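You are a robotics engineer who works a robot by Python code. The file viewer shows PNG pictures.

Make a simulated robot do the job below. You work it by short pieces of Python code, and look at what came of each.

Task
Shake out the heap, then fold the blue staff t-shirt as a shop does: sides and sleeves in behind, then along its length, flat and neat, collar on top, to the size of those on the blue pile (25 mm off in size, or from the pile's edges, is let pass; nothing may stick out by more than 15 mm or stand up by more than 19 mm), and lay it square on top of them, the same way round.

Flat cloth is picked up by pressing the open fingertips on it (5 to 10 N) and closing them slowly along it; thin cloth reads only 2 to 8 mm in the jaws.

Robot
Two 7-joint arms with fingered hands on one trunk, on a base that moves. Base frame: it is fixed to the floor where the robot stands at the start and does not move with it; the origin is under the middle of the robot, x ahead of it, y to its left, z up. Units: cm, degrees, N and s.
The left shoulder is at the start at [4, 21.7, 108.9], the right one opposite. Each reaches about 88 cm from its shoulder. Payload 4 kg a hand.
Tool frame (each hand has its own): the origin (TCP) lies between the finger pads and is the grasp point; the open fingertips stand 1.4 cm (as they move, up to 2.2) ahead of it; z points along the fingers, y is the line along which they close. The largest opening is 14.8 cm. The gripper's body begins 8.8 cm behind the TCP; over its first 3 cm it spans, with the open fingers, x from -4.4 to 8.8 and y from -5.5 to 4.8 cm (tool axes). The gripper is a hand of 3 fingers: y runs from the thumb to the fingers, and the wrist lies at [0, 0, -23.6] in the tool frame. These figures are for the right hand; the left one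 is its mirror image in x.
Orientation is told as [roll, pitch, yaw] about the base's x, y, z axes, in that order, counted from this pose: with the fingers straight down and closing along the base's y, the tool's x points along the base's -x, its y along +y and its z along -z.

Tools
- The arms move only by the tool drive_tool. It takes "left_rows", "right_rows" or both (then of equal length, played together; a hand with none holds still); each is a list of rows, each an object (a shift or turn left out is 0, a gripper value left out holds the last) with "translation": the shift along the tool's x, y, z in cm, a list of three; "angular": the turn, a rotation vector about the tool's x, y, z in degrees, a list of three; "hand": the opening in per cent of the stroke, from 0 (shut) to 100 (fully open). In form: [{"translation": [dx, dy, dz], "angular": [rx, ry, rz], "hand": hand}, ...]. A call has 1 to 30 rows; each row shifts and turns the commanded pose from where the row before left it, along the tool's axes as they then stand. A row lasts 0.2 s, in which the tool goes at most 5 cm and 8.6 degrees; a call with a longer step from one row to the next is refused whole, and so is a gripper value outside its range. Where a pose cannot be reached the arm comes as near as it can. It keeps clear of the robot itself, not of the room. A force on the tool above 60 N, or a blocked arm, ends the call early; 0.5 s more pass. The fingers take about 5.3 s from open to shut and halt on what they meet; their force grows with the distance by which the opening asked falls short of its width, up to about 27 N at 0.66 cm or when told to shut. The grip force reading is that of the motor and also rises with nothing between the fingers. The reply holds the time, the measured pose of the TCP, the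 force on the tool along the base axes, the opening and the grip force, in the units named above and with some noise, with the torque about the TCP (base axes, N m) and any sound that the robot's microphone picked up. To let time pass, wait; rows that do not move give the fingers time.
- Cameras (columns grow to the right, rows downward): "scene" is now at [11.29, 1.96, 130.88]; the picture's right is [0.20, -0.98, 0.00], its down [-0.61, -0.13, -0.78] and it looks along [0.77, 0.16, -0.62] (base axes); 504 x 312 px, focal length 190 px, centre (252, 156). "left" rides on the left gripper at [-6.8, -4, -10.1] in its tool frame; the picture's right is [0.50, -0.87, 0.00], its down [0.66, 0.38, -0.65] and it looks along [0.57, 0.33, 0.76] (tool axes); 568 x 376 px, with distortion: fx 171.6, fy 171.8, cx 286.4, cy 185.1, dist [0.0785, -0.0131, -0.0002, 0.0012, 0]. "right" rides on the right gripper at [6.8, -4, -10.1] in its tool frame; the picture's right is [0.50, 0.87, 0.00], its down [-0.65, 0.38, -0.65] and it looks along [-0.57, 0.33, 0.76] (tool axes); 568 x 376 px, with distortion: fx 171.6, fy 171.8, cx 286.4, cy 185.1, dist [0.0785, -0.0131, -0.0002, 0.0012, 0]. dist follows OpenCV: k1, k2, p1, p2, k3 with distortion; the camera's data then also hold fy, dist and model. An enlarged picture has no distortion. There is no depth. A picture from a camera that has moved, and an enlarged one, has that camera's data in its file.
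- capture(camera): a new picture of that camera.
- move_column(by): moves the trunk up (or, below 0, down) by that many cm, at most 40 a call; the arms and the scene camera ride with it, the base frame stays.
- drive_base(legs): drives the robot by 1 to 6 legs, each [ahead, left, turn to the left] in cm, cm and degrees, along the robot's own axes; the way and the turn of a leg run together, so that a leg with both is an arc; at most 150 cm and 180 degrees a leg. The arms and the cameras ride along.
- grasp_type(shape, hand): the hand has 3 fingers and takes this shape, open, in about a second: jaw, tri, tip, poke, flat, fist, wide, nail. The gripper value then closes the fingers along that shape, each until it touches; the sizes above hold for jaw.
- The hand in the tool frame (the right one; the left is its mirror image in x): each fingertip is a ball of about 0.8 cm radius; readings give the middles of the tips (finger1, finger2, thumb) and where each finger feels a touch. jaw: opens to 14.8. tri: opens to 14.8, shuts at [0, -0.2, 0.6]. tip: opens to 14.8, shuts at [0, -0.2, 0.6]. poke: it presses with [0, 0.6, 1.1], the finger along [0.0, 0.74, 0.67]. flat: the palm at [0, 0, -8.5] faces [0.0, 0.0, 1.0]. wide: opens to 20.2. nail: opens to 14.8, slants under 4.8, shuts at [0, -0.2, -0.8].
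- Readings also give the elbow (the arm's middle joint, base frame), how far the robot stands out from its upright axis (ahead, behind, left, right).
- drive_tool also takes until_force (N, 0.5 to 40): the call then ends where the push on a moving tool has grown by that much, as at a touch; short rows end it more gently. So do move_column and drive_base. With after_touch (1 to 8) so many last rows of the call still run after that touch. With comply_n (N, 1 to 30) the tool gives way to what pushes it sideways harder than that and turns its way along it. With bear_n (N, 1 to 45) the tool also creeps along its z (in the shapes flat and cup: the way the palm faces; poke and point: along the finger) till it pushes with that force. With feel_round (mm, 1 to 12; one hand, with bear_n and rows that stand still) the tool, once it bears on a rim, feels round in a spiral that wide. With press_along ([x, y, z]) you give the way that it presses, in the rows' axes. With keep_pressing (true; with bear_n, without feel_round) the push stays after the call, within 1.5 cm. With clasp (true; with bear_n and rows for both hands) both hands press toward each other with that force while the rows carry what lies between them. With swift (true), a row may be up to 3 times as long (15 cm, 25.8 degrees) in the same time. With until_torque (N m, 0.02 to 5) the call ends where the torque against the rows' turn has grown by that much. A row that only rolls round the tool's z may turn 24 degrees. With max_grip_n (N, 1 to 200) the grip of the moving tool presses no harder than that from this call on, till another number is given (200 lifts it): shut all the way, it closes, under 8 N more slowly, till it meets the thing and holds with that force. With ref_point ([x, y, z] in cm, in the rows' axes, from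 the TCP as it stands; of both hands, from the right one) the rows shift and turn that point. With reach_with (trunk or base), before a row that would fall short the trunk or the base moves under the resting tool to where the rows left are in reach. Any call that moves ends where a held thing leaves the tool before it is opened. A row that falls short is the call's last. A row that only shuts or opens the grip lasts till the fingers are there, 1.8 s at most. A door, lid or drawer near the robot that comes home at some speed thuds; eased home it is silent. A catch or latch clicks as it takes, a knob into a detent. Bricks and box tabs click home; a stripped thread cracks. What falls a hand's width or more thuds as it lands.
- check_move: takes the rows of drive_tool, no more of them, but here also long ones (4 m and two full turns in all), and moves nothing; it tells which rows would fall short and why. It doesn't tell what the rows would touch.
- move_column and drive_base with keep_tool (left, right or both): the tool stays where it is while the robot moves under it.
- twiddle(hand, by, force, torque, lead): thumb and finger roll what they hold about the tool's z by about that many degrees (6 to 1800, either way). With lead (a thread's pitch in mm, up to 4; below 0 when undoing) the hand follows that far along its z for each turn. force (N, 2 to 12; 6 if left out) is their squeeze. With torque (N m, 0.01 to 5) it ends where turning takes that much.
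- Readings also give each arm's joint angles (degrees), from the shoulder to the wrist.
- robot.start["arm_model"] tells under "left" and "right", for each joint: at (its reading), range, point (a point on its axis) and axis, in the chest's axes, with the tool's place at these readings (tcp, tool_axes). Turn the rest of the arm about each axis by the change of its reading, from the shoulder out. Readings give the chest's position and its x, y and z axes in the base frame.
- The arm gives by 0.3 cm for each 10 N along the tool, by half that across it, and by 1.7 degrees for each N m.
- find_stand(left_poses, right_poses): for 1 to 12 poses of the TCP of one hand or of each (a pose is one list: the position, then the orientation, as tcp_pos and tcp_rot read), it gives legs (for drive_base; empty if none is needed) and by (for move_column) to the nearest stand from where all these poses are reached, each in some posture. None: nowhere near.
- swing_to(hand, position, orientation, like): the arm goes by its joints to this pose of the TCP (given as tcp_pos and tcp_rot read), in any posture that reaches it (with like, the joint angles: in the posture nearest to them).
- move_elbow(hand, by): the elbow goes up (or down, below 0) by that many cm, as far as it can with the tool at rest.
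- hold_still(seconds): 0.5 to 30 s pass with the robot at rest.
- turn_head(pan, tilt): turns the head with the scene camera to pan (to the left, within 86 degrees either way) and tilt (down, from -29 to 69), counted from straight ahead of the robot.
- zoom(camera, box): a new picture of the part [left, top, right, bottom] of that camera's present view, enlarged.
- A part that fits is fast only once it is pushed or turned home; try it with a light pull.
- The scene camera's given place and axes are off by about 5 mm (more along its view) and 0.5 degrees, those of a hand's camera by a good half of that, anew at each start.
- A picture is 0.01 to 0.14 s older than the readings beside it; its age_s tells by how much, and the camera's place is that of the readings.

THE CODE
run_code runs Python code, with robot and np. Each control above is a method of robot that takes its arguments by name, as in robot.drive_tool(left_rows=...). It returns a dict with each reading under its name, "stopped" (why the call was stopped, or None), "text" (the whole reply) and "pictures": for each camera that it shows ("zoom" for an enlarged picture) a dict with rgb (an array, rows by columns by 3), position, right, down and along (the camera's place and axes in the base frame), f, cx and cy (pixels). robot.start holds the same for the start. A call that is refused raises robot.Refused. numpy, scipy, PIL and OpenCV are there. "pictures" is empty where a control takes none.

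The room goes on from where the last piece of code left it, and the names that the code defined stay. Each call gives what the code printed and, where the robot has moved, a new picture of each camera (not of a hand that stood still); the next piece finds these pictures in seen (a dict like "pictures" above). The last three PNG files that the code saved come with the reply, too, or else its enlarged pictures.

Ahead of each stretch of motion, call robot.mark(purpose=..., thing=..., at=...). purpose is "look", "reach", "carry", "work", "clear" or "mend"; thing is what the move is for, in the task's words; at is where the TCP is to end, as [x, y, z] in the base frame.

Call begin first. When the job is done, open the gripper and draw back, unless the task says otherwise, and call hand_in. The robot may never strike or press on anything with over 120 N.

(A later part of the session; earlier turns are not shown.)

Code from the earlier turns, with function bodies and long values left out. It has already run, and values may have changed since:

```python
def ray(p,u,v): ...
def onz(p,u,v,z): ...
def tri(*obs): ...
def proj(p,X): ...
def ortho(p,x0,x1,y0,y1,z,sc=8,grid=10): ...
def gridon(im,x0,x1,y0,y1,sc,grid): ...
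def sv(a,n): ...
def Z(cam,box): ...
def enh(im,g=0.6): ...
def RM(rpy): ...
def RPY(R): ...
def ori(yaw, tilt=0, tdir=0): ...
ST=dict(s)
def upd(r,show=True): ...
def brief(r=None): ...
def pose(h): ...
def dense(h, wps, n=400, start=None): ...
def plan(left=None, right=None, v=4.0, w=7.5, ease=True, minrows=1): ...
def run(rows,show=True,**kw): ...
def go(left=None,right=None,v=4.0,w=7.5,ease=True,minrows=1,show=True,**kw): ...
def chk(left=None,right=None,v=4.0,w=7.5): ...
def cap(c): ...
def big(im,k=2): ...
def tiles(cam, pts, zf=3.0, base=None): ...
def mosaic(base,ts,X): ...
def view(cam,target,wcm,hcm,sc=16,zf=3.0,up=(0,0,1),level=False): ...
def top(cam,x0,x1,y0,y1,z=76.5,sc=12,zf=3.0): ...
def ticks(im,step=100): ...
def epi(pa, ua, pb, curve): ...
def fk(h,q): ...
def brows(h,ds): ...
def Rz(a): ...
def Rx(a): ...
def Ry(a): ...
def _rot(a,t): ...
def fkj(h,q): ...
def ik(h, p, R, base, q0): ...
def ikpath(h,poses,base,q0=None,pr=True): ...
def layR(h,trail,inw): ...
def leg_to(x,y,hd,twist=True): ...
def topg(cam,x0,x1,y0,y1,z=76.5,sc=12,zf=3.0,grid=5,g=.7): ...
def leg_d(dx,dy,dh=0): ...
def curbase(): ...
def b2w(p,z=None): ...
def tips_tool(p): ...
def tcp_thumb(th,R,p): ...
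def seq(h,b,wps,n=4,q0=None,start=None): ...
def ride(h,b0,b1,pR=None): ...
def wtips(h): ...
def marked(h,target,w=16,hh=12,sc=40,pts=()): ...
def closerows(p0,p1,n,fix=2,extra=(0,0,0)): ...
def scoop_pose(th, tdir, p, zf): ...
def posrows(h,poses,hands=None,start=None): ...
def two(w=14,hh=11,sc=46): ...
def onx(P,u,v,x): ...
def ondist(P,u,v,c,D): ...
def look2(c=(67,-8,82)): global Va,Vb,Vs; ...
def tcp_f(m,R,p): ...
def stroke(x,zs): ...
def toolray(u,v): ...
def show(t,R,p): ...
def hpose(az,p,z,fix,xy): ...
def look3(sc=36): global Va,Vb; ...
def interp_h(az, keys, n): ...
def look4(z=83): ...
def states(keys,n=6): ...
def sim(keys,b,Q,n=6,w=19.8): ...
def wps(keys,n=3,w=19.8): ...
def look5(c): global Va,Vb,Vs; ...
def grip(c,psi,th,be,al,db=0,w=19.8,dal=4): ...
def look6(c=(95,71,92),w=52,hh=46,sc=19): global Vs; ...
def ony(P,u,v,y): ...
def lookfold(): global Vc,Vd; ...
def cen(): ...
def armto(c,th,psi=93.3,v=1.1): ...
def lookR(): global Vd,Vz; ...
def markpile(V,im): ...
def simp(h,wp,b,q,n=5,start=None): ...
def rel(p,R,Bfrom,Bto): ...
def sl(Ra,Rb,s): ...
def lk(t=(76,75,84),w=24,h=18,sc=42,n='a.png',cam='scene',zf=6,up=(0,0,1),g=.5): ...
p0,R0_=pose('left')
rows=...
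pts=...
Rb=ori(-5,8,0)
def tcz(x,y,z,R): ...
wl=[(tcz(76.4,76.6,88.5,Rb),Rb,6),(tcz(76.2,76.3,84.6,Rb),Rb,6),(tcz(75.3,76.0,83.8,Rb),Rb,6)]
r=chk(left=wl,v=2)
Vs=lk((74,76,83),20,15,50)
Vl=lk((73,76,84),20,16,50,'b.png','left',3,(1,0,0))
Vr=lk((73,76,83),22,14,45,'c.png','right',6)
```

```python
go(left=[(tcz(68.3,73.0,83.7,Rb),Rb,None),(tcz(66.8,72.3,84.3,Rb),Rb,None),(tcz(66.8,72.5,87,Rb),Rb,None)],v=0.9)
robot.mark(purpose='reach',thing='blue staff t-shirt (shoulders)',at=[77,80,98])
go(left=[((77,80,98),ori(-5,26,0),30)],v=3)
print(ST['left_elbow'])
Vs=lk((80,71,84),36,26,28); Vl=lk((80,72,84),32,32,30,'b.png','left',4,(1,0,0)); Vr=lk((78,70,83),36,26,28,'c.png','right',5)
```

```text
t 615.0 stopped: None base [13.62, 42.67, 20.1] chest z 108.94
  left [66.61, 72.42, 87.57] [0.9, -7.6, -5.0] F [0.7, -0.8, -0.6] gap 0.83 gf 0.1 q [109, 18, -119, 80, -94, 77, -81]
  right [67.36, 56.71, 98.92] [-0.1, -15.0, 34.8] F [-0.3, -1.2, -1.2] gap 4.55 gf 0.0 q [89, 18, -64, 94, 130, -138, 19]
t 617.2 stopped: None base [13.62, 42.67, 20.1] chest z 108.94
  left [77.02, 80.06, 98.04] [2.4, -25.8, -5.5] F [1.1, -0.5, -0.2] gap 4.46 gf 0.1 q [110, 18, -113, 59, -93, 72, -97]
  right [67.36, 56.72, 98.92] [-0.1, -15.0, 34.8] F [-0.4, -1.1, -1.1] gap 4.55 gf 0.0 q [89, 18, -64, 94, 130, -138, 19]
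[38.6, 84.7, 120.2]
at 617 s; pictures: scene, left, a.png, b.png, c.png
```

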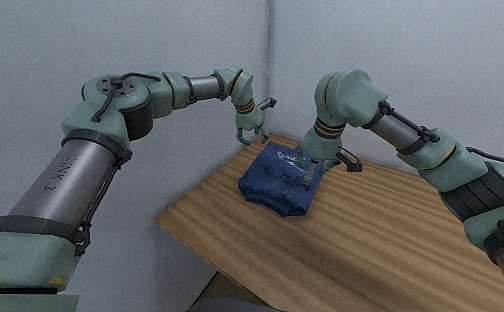

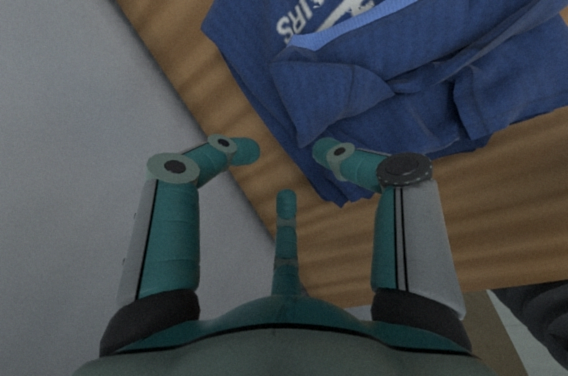

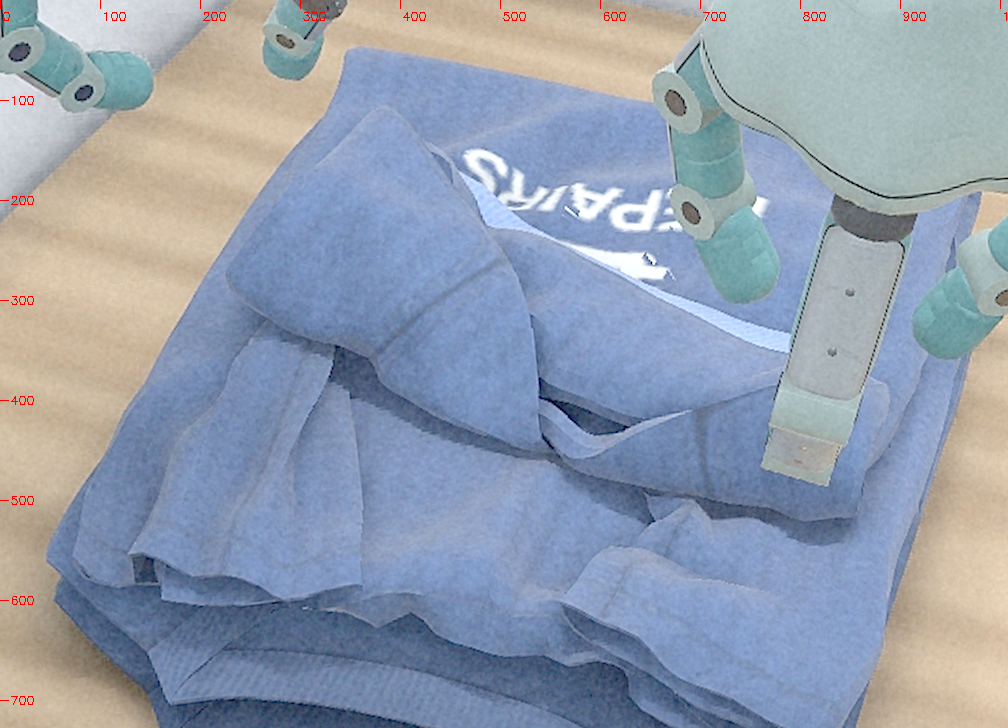

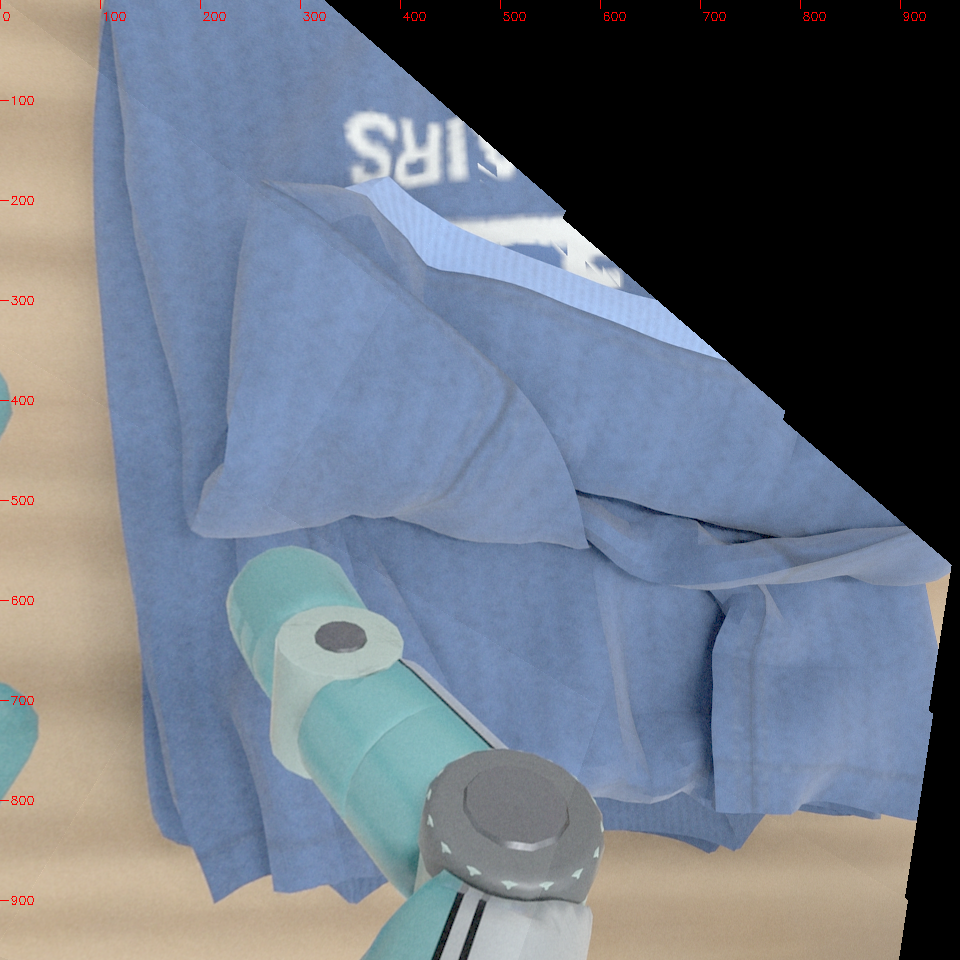

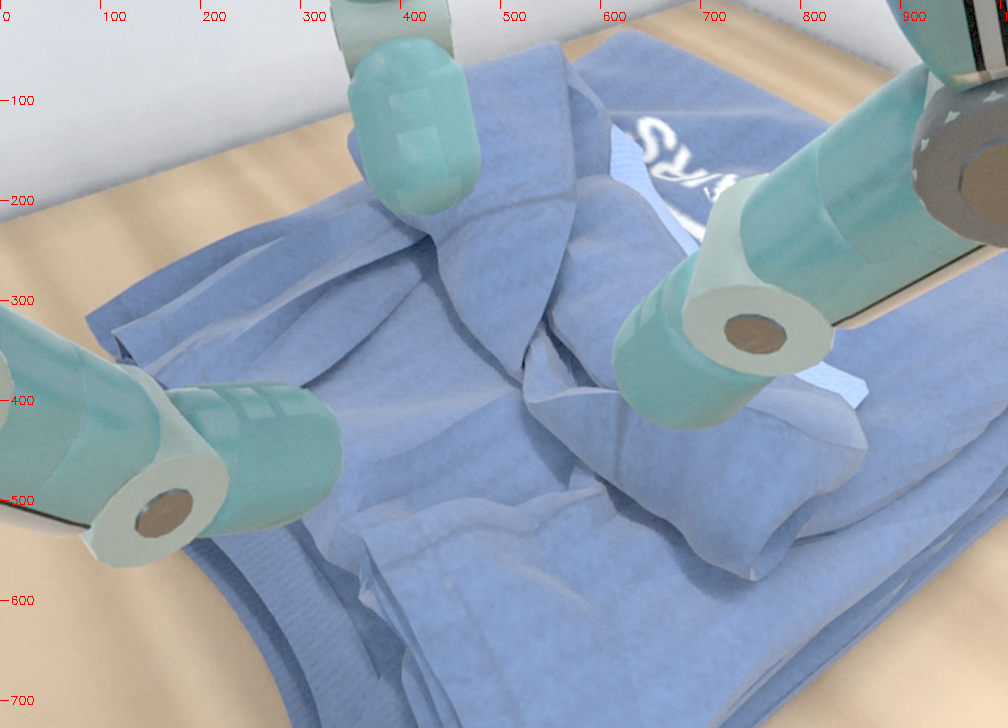

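```python
pts={'hemL':((Vl,215,902),(Vs,73,555),(Vr,87,317)),
'pleat':((Vl,275,890),(Vs,131,551),(Vr,111,331)),
'flapR':((Vl,715,810),(Vs,562,602),(Vr,362,530)),
'crumR':((Vs,645,495),(Vr,578,463),(Vl,703,590)),
'crumR2':((Vs,693,500),(Vr,603,486),(Vl,762,586)),
'shL':((Vs,385,107),(Vr,558,43),(Vl,262,182)),
'colL':((Vl,388,177),(Vr,625,130)),
'colL0':((Vl,345,187),(Vr,611,122),(Vs,458,170)),
'loopL':((Vs,226,275),(Vl,190,520)),
'seam':((Vl,503,385),(Vs,507,258),(Vr,577,190)),
'V':((Vs,540,398),(Vr,540,322),(Vl,576,490)),
'tip':((Vs,541,450),(Vr,523,372),(Vl,588,547)),
'band':((Vl,428,265),(Vs,492,226),(Vr,612,176)),
'foldL':((Vs,348,48),(Vr,622,32)),
}
for k,o in pts.items():
    X,e=tri(*o); print(k,np.round(X,1),e)
Vl2=lk((89,78,86),26,26,38,'a.png','left',5,(1,0,0)); Vr2=lk((74,60,83),20,16,50,'b.png','right',6); Vs2=lk((73,61,83),18,13,55,'c.png')
```

```text
hemL [66.6 80.6 83.4] [0.2, 0.28, 0.29]
pleat [67.  78.7 83.9] [0.18, 0.23, 0.23]
flapR [69.1 64.6 84.9] [0.23, 0.4, 0.35]
crumR [76.3 64.2 83.5] [0.4, 0.39, 0.14]
crumR2 [76.2 62.5 84.1] [0.47, 0.29, 0.39]
shL [87.2 78.6 89.2] [0.33, 0.25, 0.28]
colL [88.6 75.4 86.7] [0.39, 0.39]
colL0 [88.6 76.5 86.1] [0.22, 0.31, 0.38]
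loopL [78.6 81.  86.2] [0.2, 0.2]
seam [82.5 71.8 87.2] [0.12, 0.4, 0.35]
V [79.3 69.2 84.3] [0.6, 0.5, 0.56]
tip [77.6 68.4 83.4] [0.56, 0.44, 0.32]
band [86.5 74.  85.5] [0.27, 0.35, 0.27]
foldL [95.9 84.4 85.6] [0.09, 0.09]
at 617 s; pictures: a.png, b.png, c.png
```

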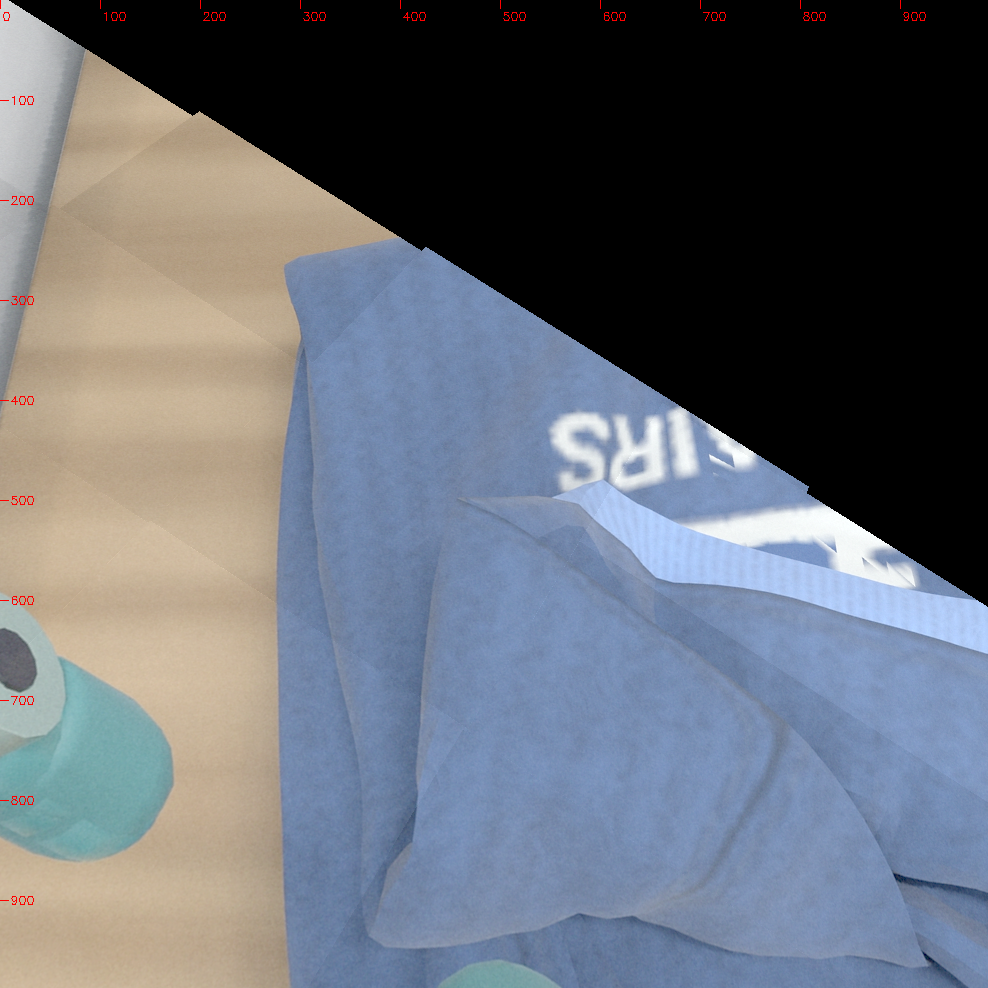

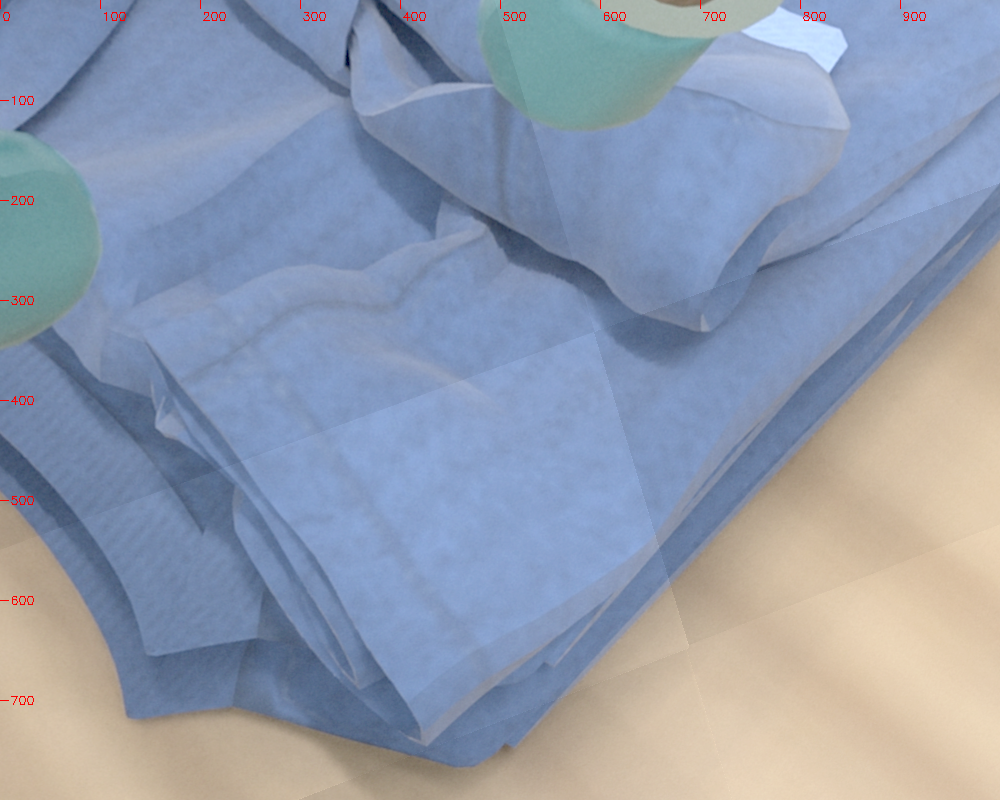

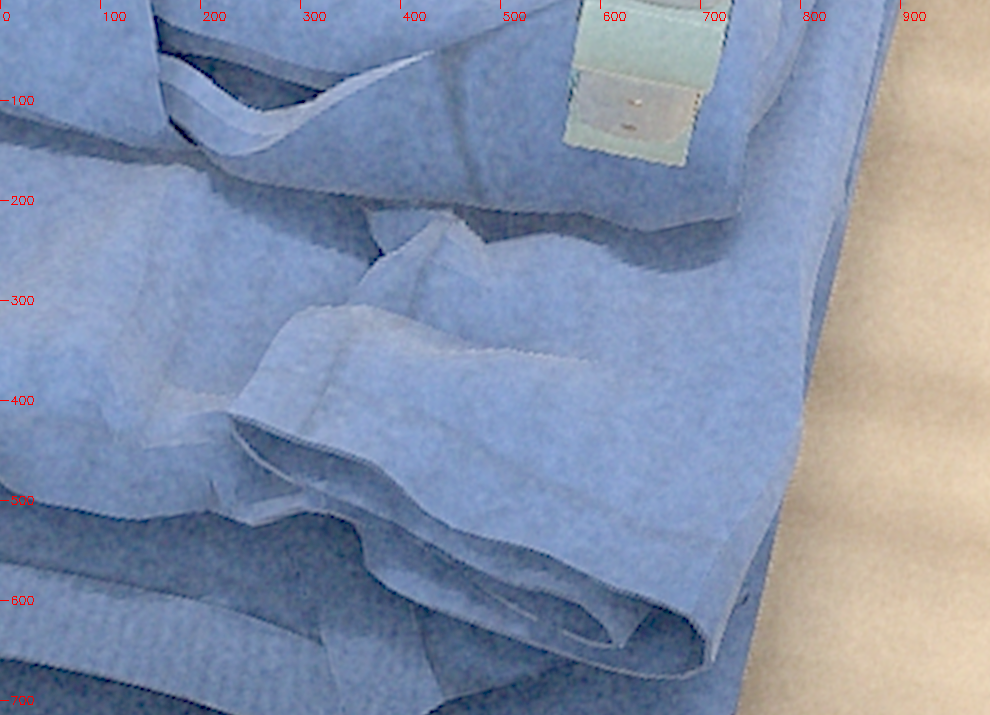

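```python
print(tri((Vl2,285,264),(Vs,346,52),(Vr,615,36)))
print(tri((Vl2,302,256),(Vs,358,46),(Vr,630,29)))
for p in ((99.9,85.2,81.2),(100.3,79,81.2),(92,85,81.2),(80,84.5,81.2)): print(p,np.round(proj(Vl2,p)))
Rc=ori(35,8,35)
wr=[(tcz(75.8,63.2,89,Rc),Rc,6),(tcz(76.2,63.3,84.6,Rc),Rc,6),(tcz(75.3,63.4,83.6,Rc),Rc,6)]
_=simp('right',[(a,b) for a,b,c in wr],curbase(),np.array(ST['right_joint angles']),n=1)
r=chk(right=wr,v=2)
```

```text
(array([96.62, 84.83, 85.18]), [0.74, 0.31, 0.54])
(array([96.73, 84.18, 85.62]), [0.61, 0.4, 0.34])
(99.9, 85.2, 81.2) [307. 276.]
(100.3, 79, 81.2) [480. 256.]
(92, 85, 81.2) [295. 477.]
(80, 84.5, 81.2) [278. 870.]
r [76.0, 63.0, 90.0] e0.0 r61 c8 [80, -2, -51, 48, 98, -130, -19] elb [58.0, 39.0, 105.0] wr [73.0, 61.0, 113.0]
r [76.0, 63.0, 85.0] e0.0 r62 c6 [77, -2, -54, 47, 93, -122, -25] elb [57.0, 39.0, 103.0] wr [73.0, 61.0, 109.0]
r [75.0, 63.0, 84.0] e0.0 r61 c6 [76, 0, -57, 50, 95, -121, -22] elb [58.0, 39.0, 102.0] wr [73.0, 61.0, 108.0]
12 rows: every row is in reach
right fingertips at the last pose, as now bent (base frame): [[72.3, 63.2, 83.2], [76.5, 66.1, 84.0], [77.0, 61.0, 83.7]]
at 617 s; pictures: scene
```

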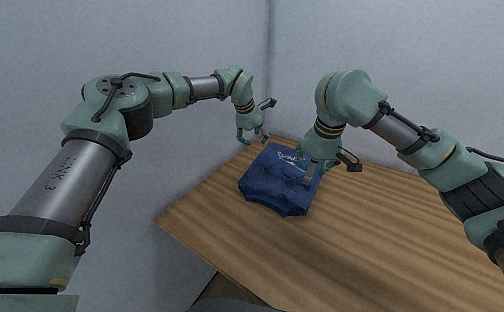

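```python
robot.mark(purpose='work',thing='blue staff t-shirt (smooth hem flap)',at=[67,63.6,84.3])
go(right=wr,v=1.8)
go(right=[(tcz(70.5,63.6,83.6,Rc),Rc,None)],v=0.9)
Vs2=lk((75,66,83),30,20,33,'a.png'); Vl=lk((76,66,84),26,26,36,'b.png','left',4,(1,0,0))
```

```text
t 620.4 stopped: None base [13.62, 42.67, 20.1] chest z 108.99
  left [77.01, 80.12, 98.03] [2.4, -25.9, -5.5] F [1.6, -1.1, -0.3] gap 4.46 gf 0.1 q [110, 18, -113, 59, -93, 72, -97]
  right [75.27, 63.5, 84.18] [-0.2, -8.2, 34.9] F [0.2, -0.7, -0.1] gap 0.94 gf 0.0 q [74, 0, -53, 55, 94, -126, -18]
t 622.8 stopped: None base [13.62, 42.67, 20.1] chest z 108.99
  left [77.02, 80.1, 98.02] [2.4, -25.9, -5.5] F [1.0, -1.0, 0.3] gap 4.46 gf 0.0 q [110, 18, -113, 59, -93, 72, -97]
  right [70.38, 63.47, 84.21] [0.4, -7.7, 35.3] F [1.4, -0.5, -0.6] gap 0.94 gf 0.1 q [72, 4, -57, 70, 104, -132, -3]
at 623 s; pictures: scene, right, a.png, b.png
```

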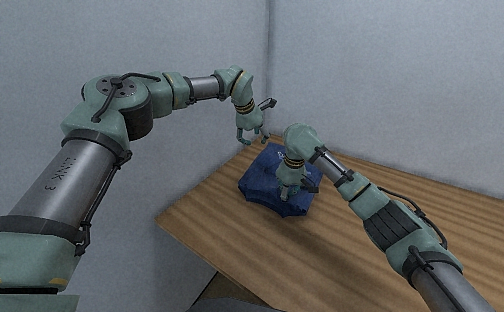

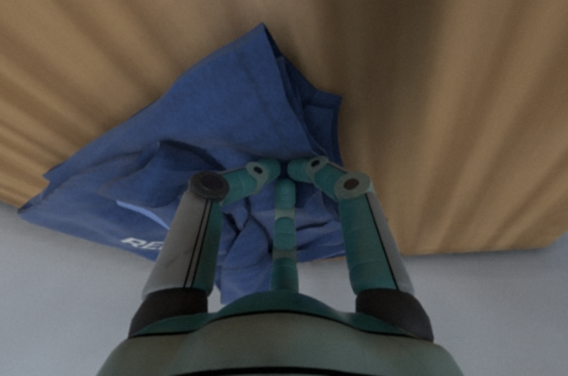

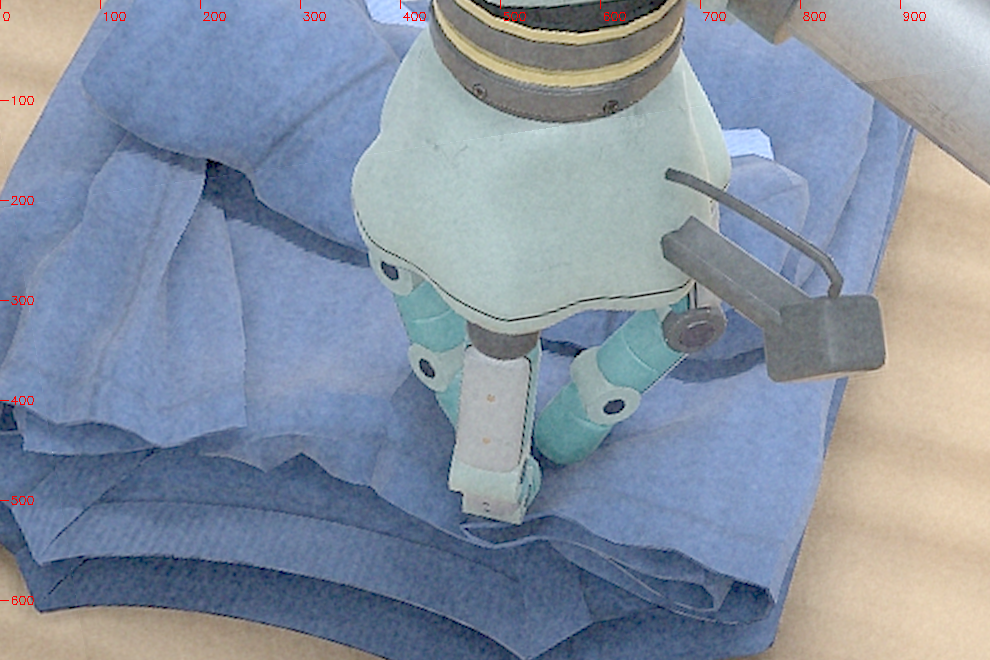

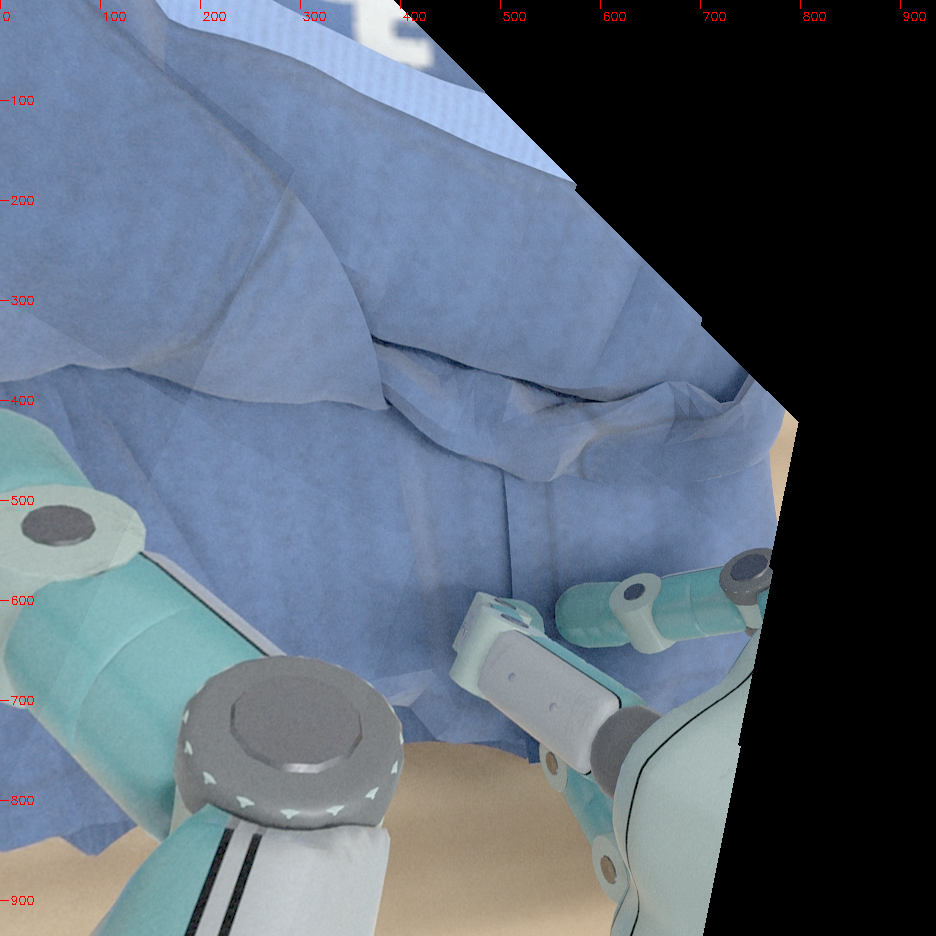

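```python
go(right=[(tcz(68.5,63.6,83.6,Rc),Rc,None),(tcz(66.8,63.4,84.3,Rc),Rc,None),(tcz(66.8,63,87,Rc),Rc,None)],v=0.9,show=False)
Rp=ori(6,40,5); p=36
th=np.array([85.9,76.0,87.9]); tc=tcp_thumb(th,Rp,p)
print(np.round(tc+tips_tool(p)@Rp.T,1),tc)
RR=ori(45,20,45)
wl=[(tc+[-3,0.8,4.5],Rp,p),(tc+[-1,0.6,1.6],Rp,p)]
wr=[((72,56,94),RR,None),((77,52,95),RR,None)]
_=simp('left',[(a,b) for a,b,c in wl]+[(tc,Rp)],curbase(),np.array(ST['left_joint angles']),n=1)
r=chk(left=wl,right=wr,v=2.5)
if 'fall short' not in r['text']:
    robot.mark(purpose='reach',thing='blue staff t-shirt (left shoulder)',at=tc.round(1).tolist())
    go(left=wl,right=wr,v=2.5); print(ST['left_elbow'])
    Vs=lk((82,72,85),34,24,30); Vl=lk((86,77,87),16,16,58,'b.png','left',3,(1,0,0)); Vr=lk((82,72,85),34,24,30,'c.png','right',5)
```

```text
[[83.1 80.9 85.9]
 [87.7 81.4 89.8]
 [85.9 76.  87.9]] [85.17 79.41 88.32]
l [82.0, 80.0, 93.0] e0.0 r59 c12 [101, 18, -111, 60, -106, 52, -70] elb [40.0, 85.0, 115.0] wr [67.0, 79.0, 111.0]
l [84.0, 80.0, 90.0] e0.0 r61 c12 [96, 14, -109, 51, -106, 51, -75] elb [42.0, 83.0, 112.0] wr [69.0, 79.0, 108.0]
l [85.0, 79.0, 88.0] e0.0 r62 c11 [93, 12, -107, 46, -106, 50, -77] elb [43.0, 81.0, 110.0] wr [70.0, 78.0, 106.0]
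9 rows: every row is in reach
left fingertips at the last pose, as now bent (base frame): [[86.5, 81.7, 91.2], [82.5, 81.2, 87.8], [84.9, 77.0, 89.5]]
right fingertips at the last pose, as now bent (base frame): [[76.0, 51.9, 94.1], [77.4, 53.3, 94.8], [78.0, 51.3, 94.5]]
t 627.4 stopped: None base [13.62, 42.67, 20.1] chest z 109.03
  left [84.28, 79.94, 89.99] [-1.0, -40.2, 6.4] F [0.7, -1.0, 0.4] gap 5.33 gf 0.1 q [98, 15, -112, 54, -105, 49, -70]
  right [76.96, 51.92, 95.05] [0.1, -20.0, 45.0] F [0.3, -1.0, -2.1] gap 0.85 gf 0.0 q [74, 21, -44, 86, 112, -140, -14]
[41.4, 83.2, 113.0]
at 627 s; pictures: scene, right, left, a.png, b.png, c.png
```

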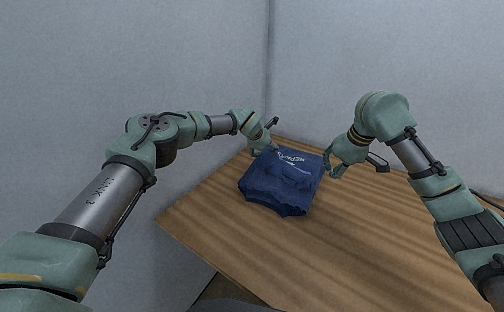

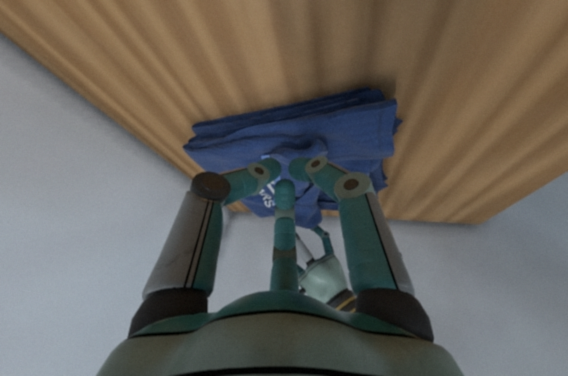

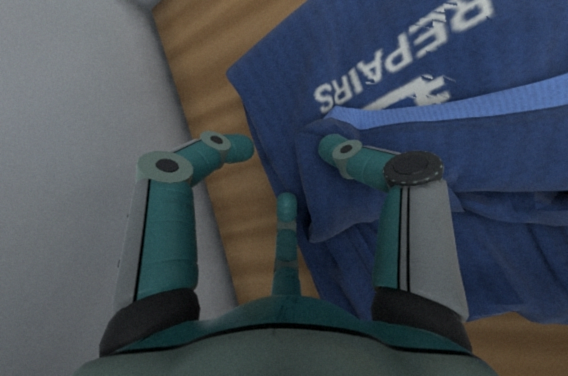

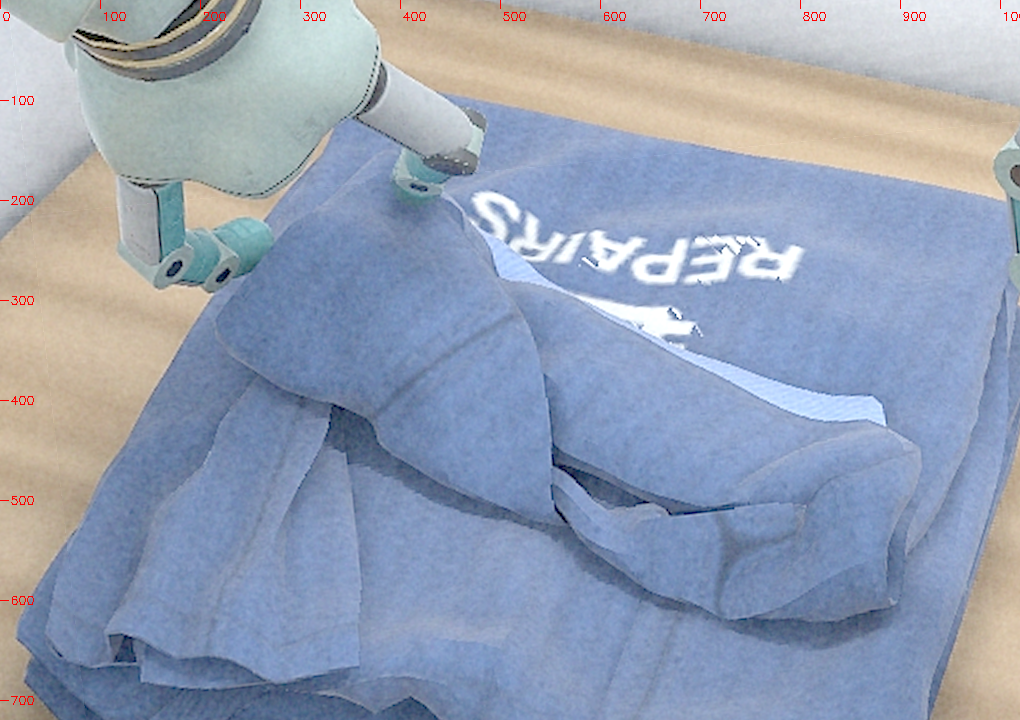

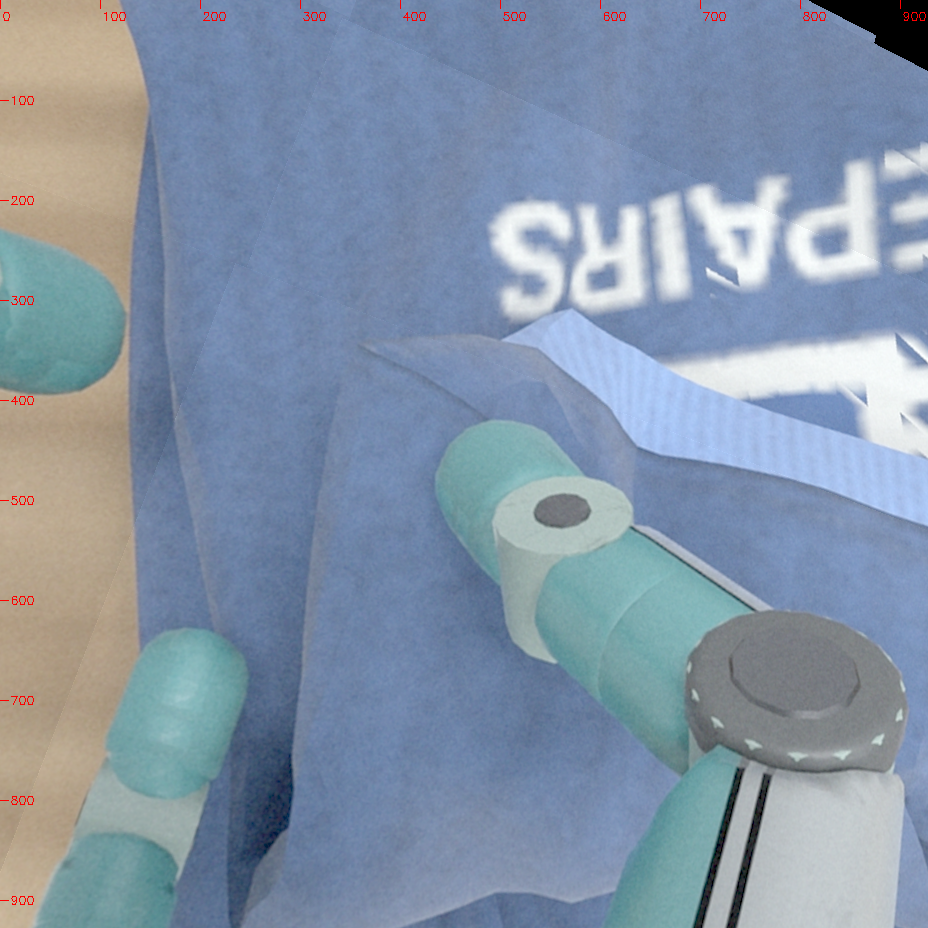

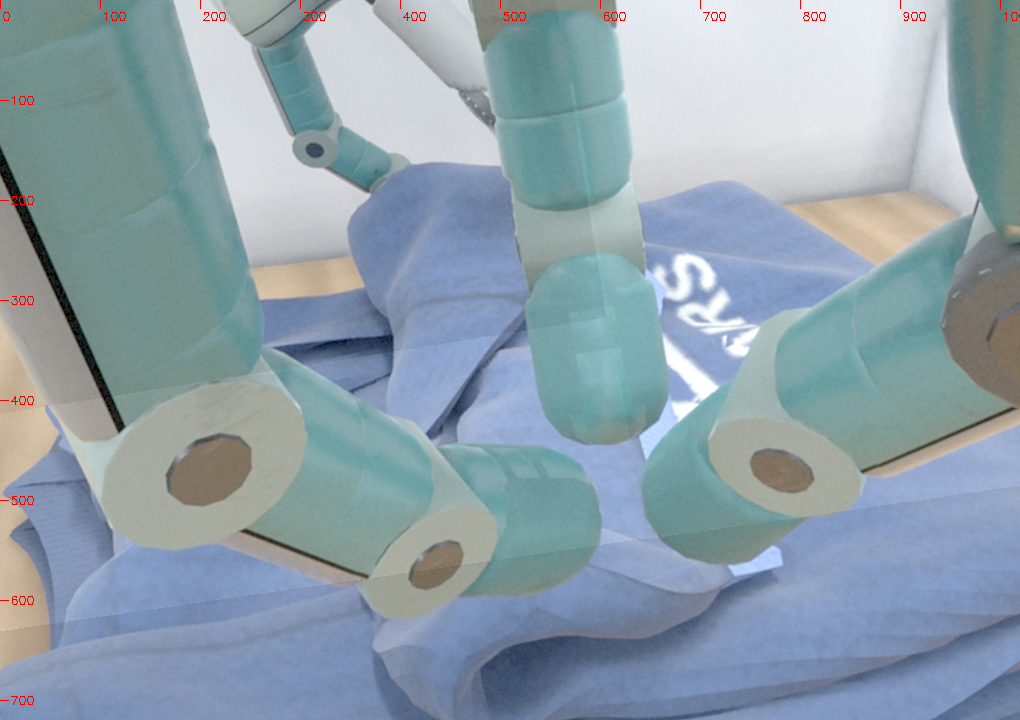

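```python
print(np.round(wtips('left'),1))
Rp2=ori(6,41,-12); p=36
th=np.array([85.6,76.3,88.8]); tc=tcp_thumb(th,Rp2,p)
print(np.round(tc+tips_tool(p)@Rp2.T,1))
poses=[];hs=[]
for s in np.linspace(0,1,9)[1:]:
    pp=36*(1-s); poses.append((tcp_thumb(th+[0,0.2*s,-0.6*s],Rp2,pp),Rp2)); hs.append(pp)
print(np.round(poses[-1][0]+tips_tool(0)@Rp2.T,1))
r=chk(left=[(tc,Rp2,None),(poses[-1][0],Rp2,None)],v=1)
if 'fall short' not in r['text']:
    go(left=[(tc,Rp2,None)],v=1,w=4)
    rows=posrows('left',poses,hs)+[{},{},{}]
    r=robot.drive_tool(left_rows=rows,max_grip_n=15); upd(r); print(ST['left_elbow'])
    Vs=lk((84,76,86),22,16,45); Vl=lk((86,77,87),16,16,58,'b.png','left',3,(1,0,0))
```

```text
[[86.8 81.9 91.5]
 [82.3 81.5 87.6]
 [85.  76.5 89.6]]
[[83.1 80.9 85.9]
 [87.7 81.8 89.6]
 [85.6 76.3 88.8]]
[[85.  77.6 87.5]
 [86.1 77.8 88.4]
 [85.6 76.5 88.2]]
6 rows: every row is in reach
left fingertips at the last pose, as now bent (base frame): [[87.8, 79.4, 89.5], [83.2, 78.5, 85.8], [85.7, 73.9, 88.7]]
t 629.0 stopped: None base [13.62, 42.67, 20.1] chest z 109.02
  left [85.14, 79.81, 88.47] [-15.0, -38.7, 11.1] F [1.3, -1.1, -0.1] gap 5.33 gf 0.1 q [91, 15, -101, 42, -89, 50, -93]
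  right [76.96, 51.94, 95.04] [0.1, -20.0, 44.9] F [0.2, -0.7, -2.3] gap 0.85 gf 0.1 q [74, 21, -44, 86, 112, -140, -14]
t 631.5 stopped: None base [13.62, 42.67, 20.1] chest z 109.02
  left [85.18, 77.4, 88.53] [-15.0, -38.7, 11.1] F [1.3, -0.6, -0.3] gap 1.46 gf 15.0 q [92, 14, -103, 46, -92, 48, -86]
  right [76.97, 51.93, 95.03] [0.1, -20.0, 44.9] F [0.2, -0.9, -2.3] gap 0.85 gf 0.0 q [74, 21, -44, 86, 112, -140, -14]
[41.8, 82.9, 109.8]
at 632 s; pictures: scene, left, a.png, b.png
```

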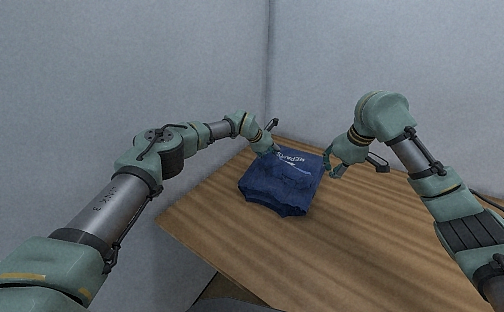

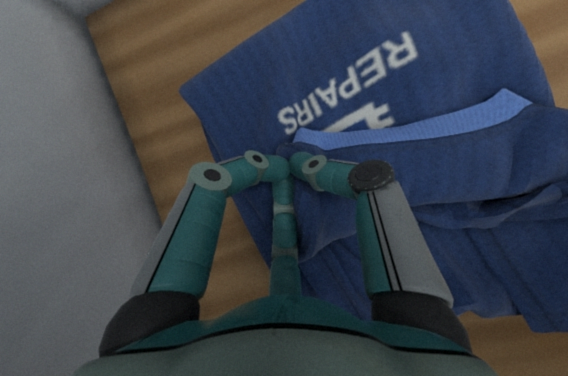

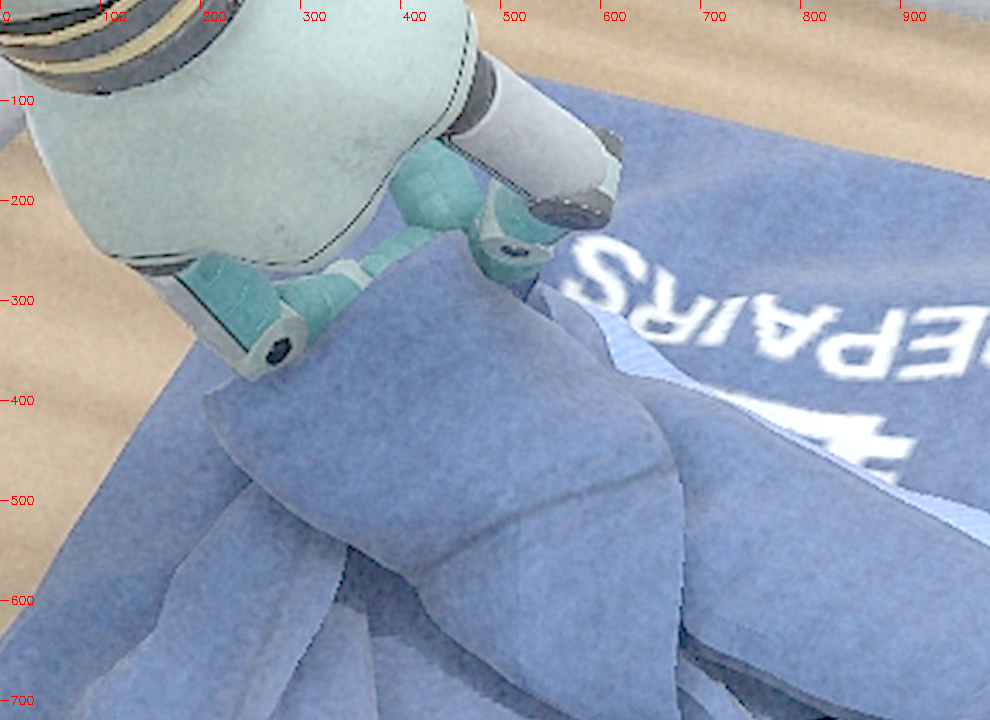

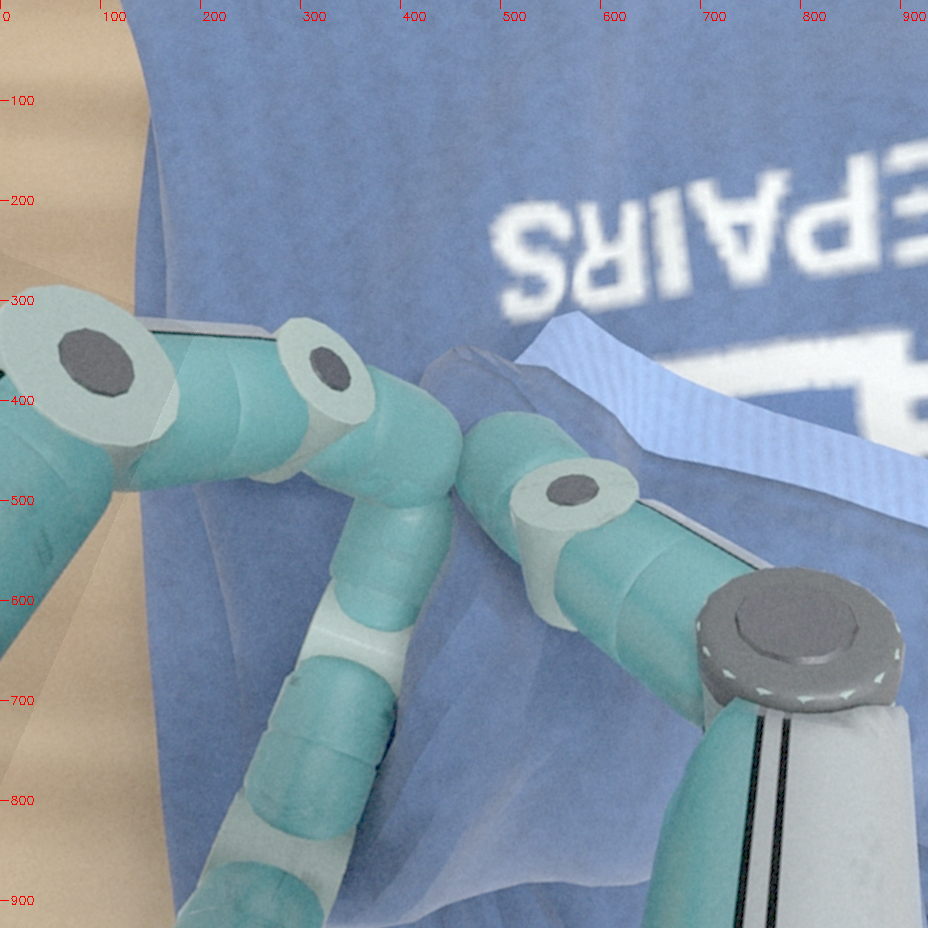

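```python
Ra=ori(4,42,3); Rb2=ori(2,44,10)
wl=[((83.5,78,91.3),Ra),((80.3,79,92.8),Rb2)]
_=simp('left',wl+[((75,80.5,90.3),ori(2,44,14)),((71.5,81.2,86.5),ori(2,44,14))],curbase(),np.array(ST['left_joint angles']),n=1)
robot.mark(purpose='work',thing='blue staff t-shirt (turn collar end back)',at=[80.3,79,92.8])
r=chk(left=[(a,b,None) for a,b in wl],v=1.2,w=4)
if 'fall short' not in r['text']:
    go(left=[(a,b,None) for a,b in wl],v=1.2,w=4); print(ST['left_elbow'])
    Vs=lk((82,71,86),36,26,28); Vl=lk((83,70,86),30,26,34,'b.png','left',3,(1,0,0)); Vr=lk((82,66,85),30,22,33,'c.png','right',4)
```

```text
l [84.0, 78.0, 91.0] e0.0 r59 c12 [98, 16, -112, 59, -108, 47, -67] elb [41.0, 83.0, 114.0] wr [68.0, 77.0, 109.0]
l [80.0, 79.0, 93.0] e0.0 r55 c13 [104, 21, -116, 73, -121, 50, -54] elb [39.0, 86.0, 116.0] wr [64.0, 76.0, 110.0]
l [75.0, 80.0, 90.0] e0.0 r51 c14 [105, 27, -119, 88, -135, 55, -42] elb [36.0, 89.0, 116.0] wr [59.0, 77.0, 107.0]
l [72.0, 81.0, 86.0] e0.0 r48 c15 [101, 32, -118, 96, -146, 57, -36] elb [34.0, 92.0, 114.0] wr [56.0, 77.0, 103.0]
8 rows: every row is in reach
left fingertips at the last pose, as now bent (base frame): [[80.7, 79.2, 93.2], [80.0, 79.4, 92.4], [80.6, 77.9, 92.5]]
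t 634.1 stopped: None base [13.62, 42.67, 20.1] chest z 108.93
  left [80.21, 78.92, 92.9] [7.8, -43.3, -1.0] F [1.7, -0.9, 0.1] gap 1.37 gf 14.9 q [107, 20, -120, 76, -120, 48, -49]
  right [76.97, 51.94, 95.04] [0.1, -20.0, 44.9] F [0.3, -0.9, -2.1] gap 0.85 gf 0.0 q [74, 21, -44, 86, 112, -140, -14]
[38.6, 85.7, 118.0]
at 634 s; pictures: scene, left, a.png, b.png, c.png
```

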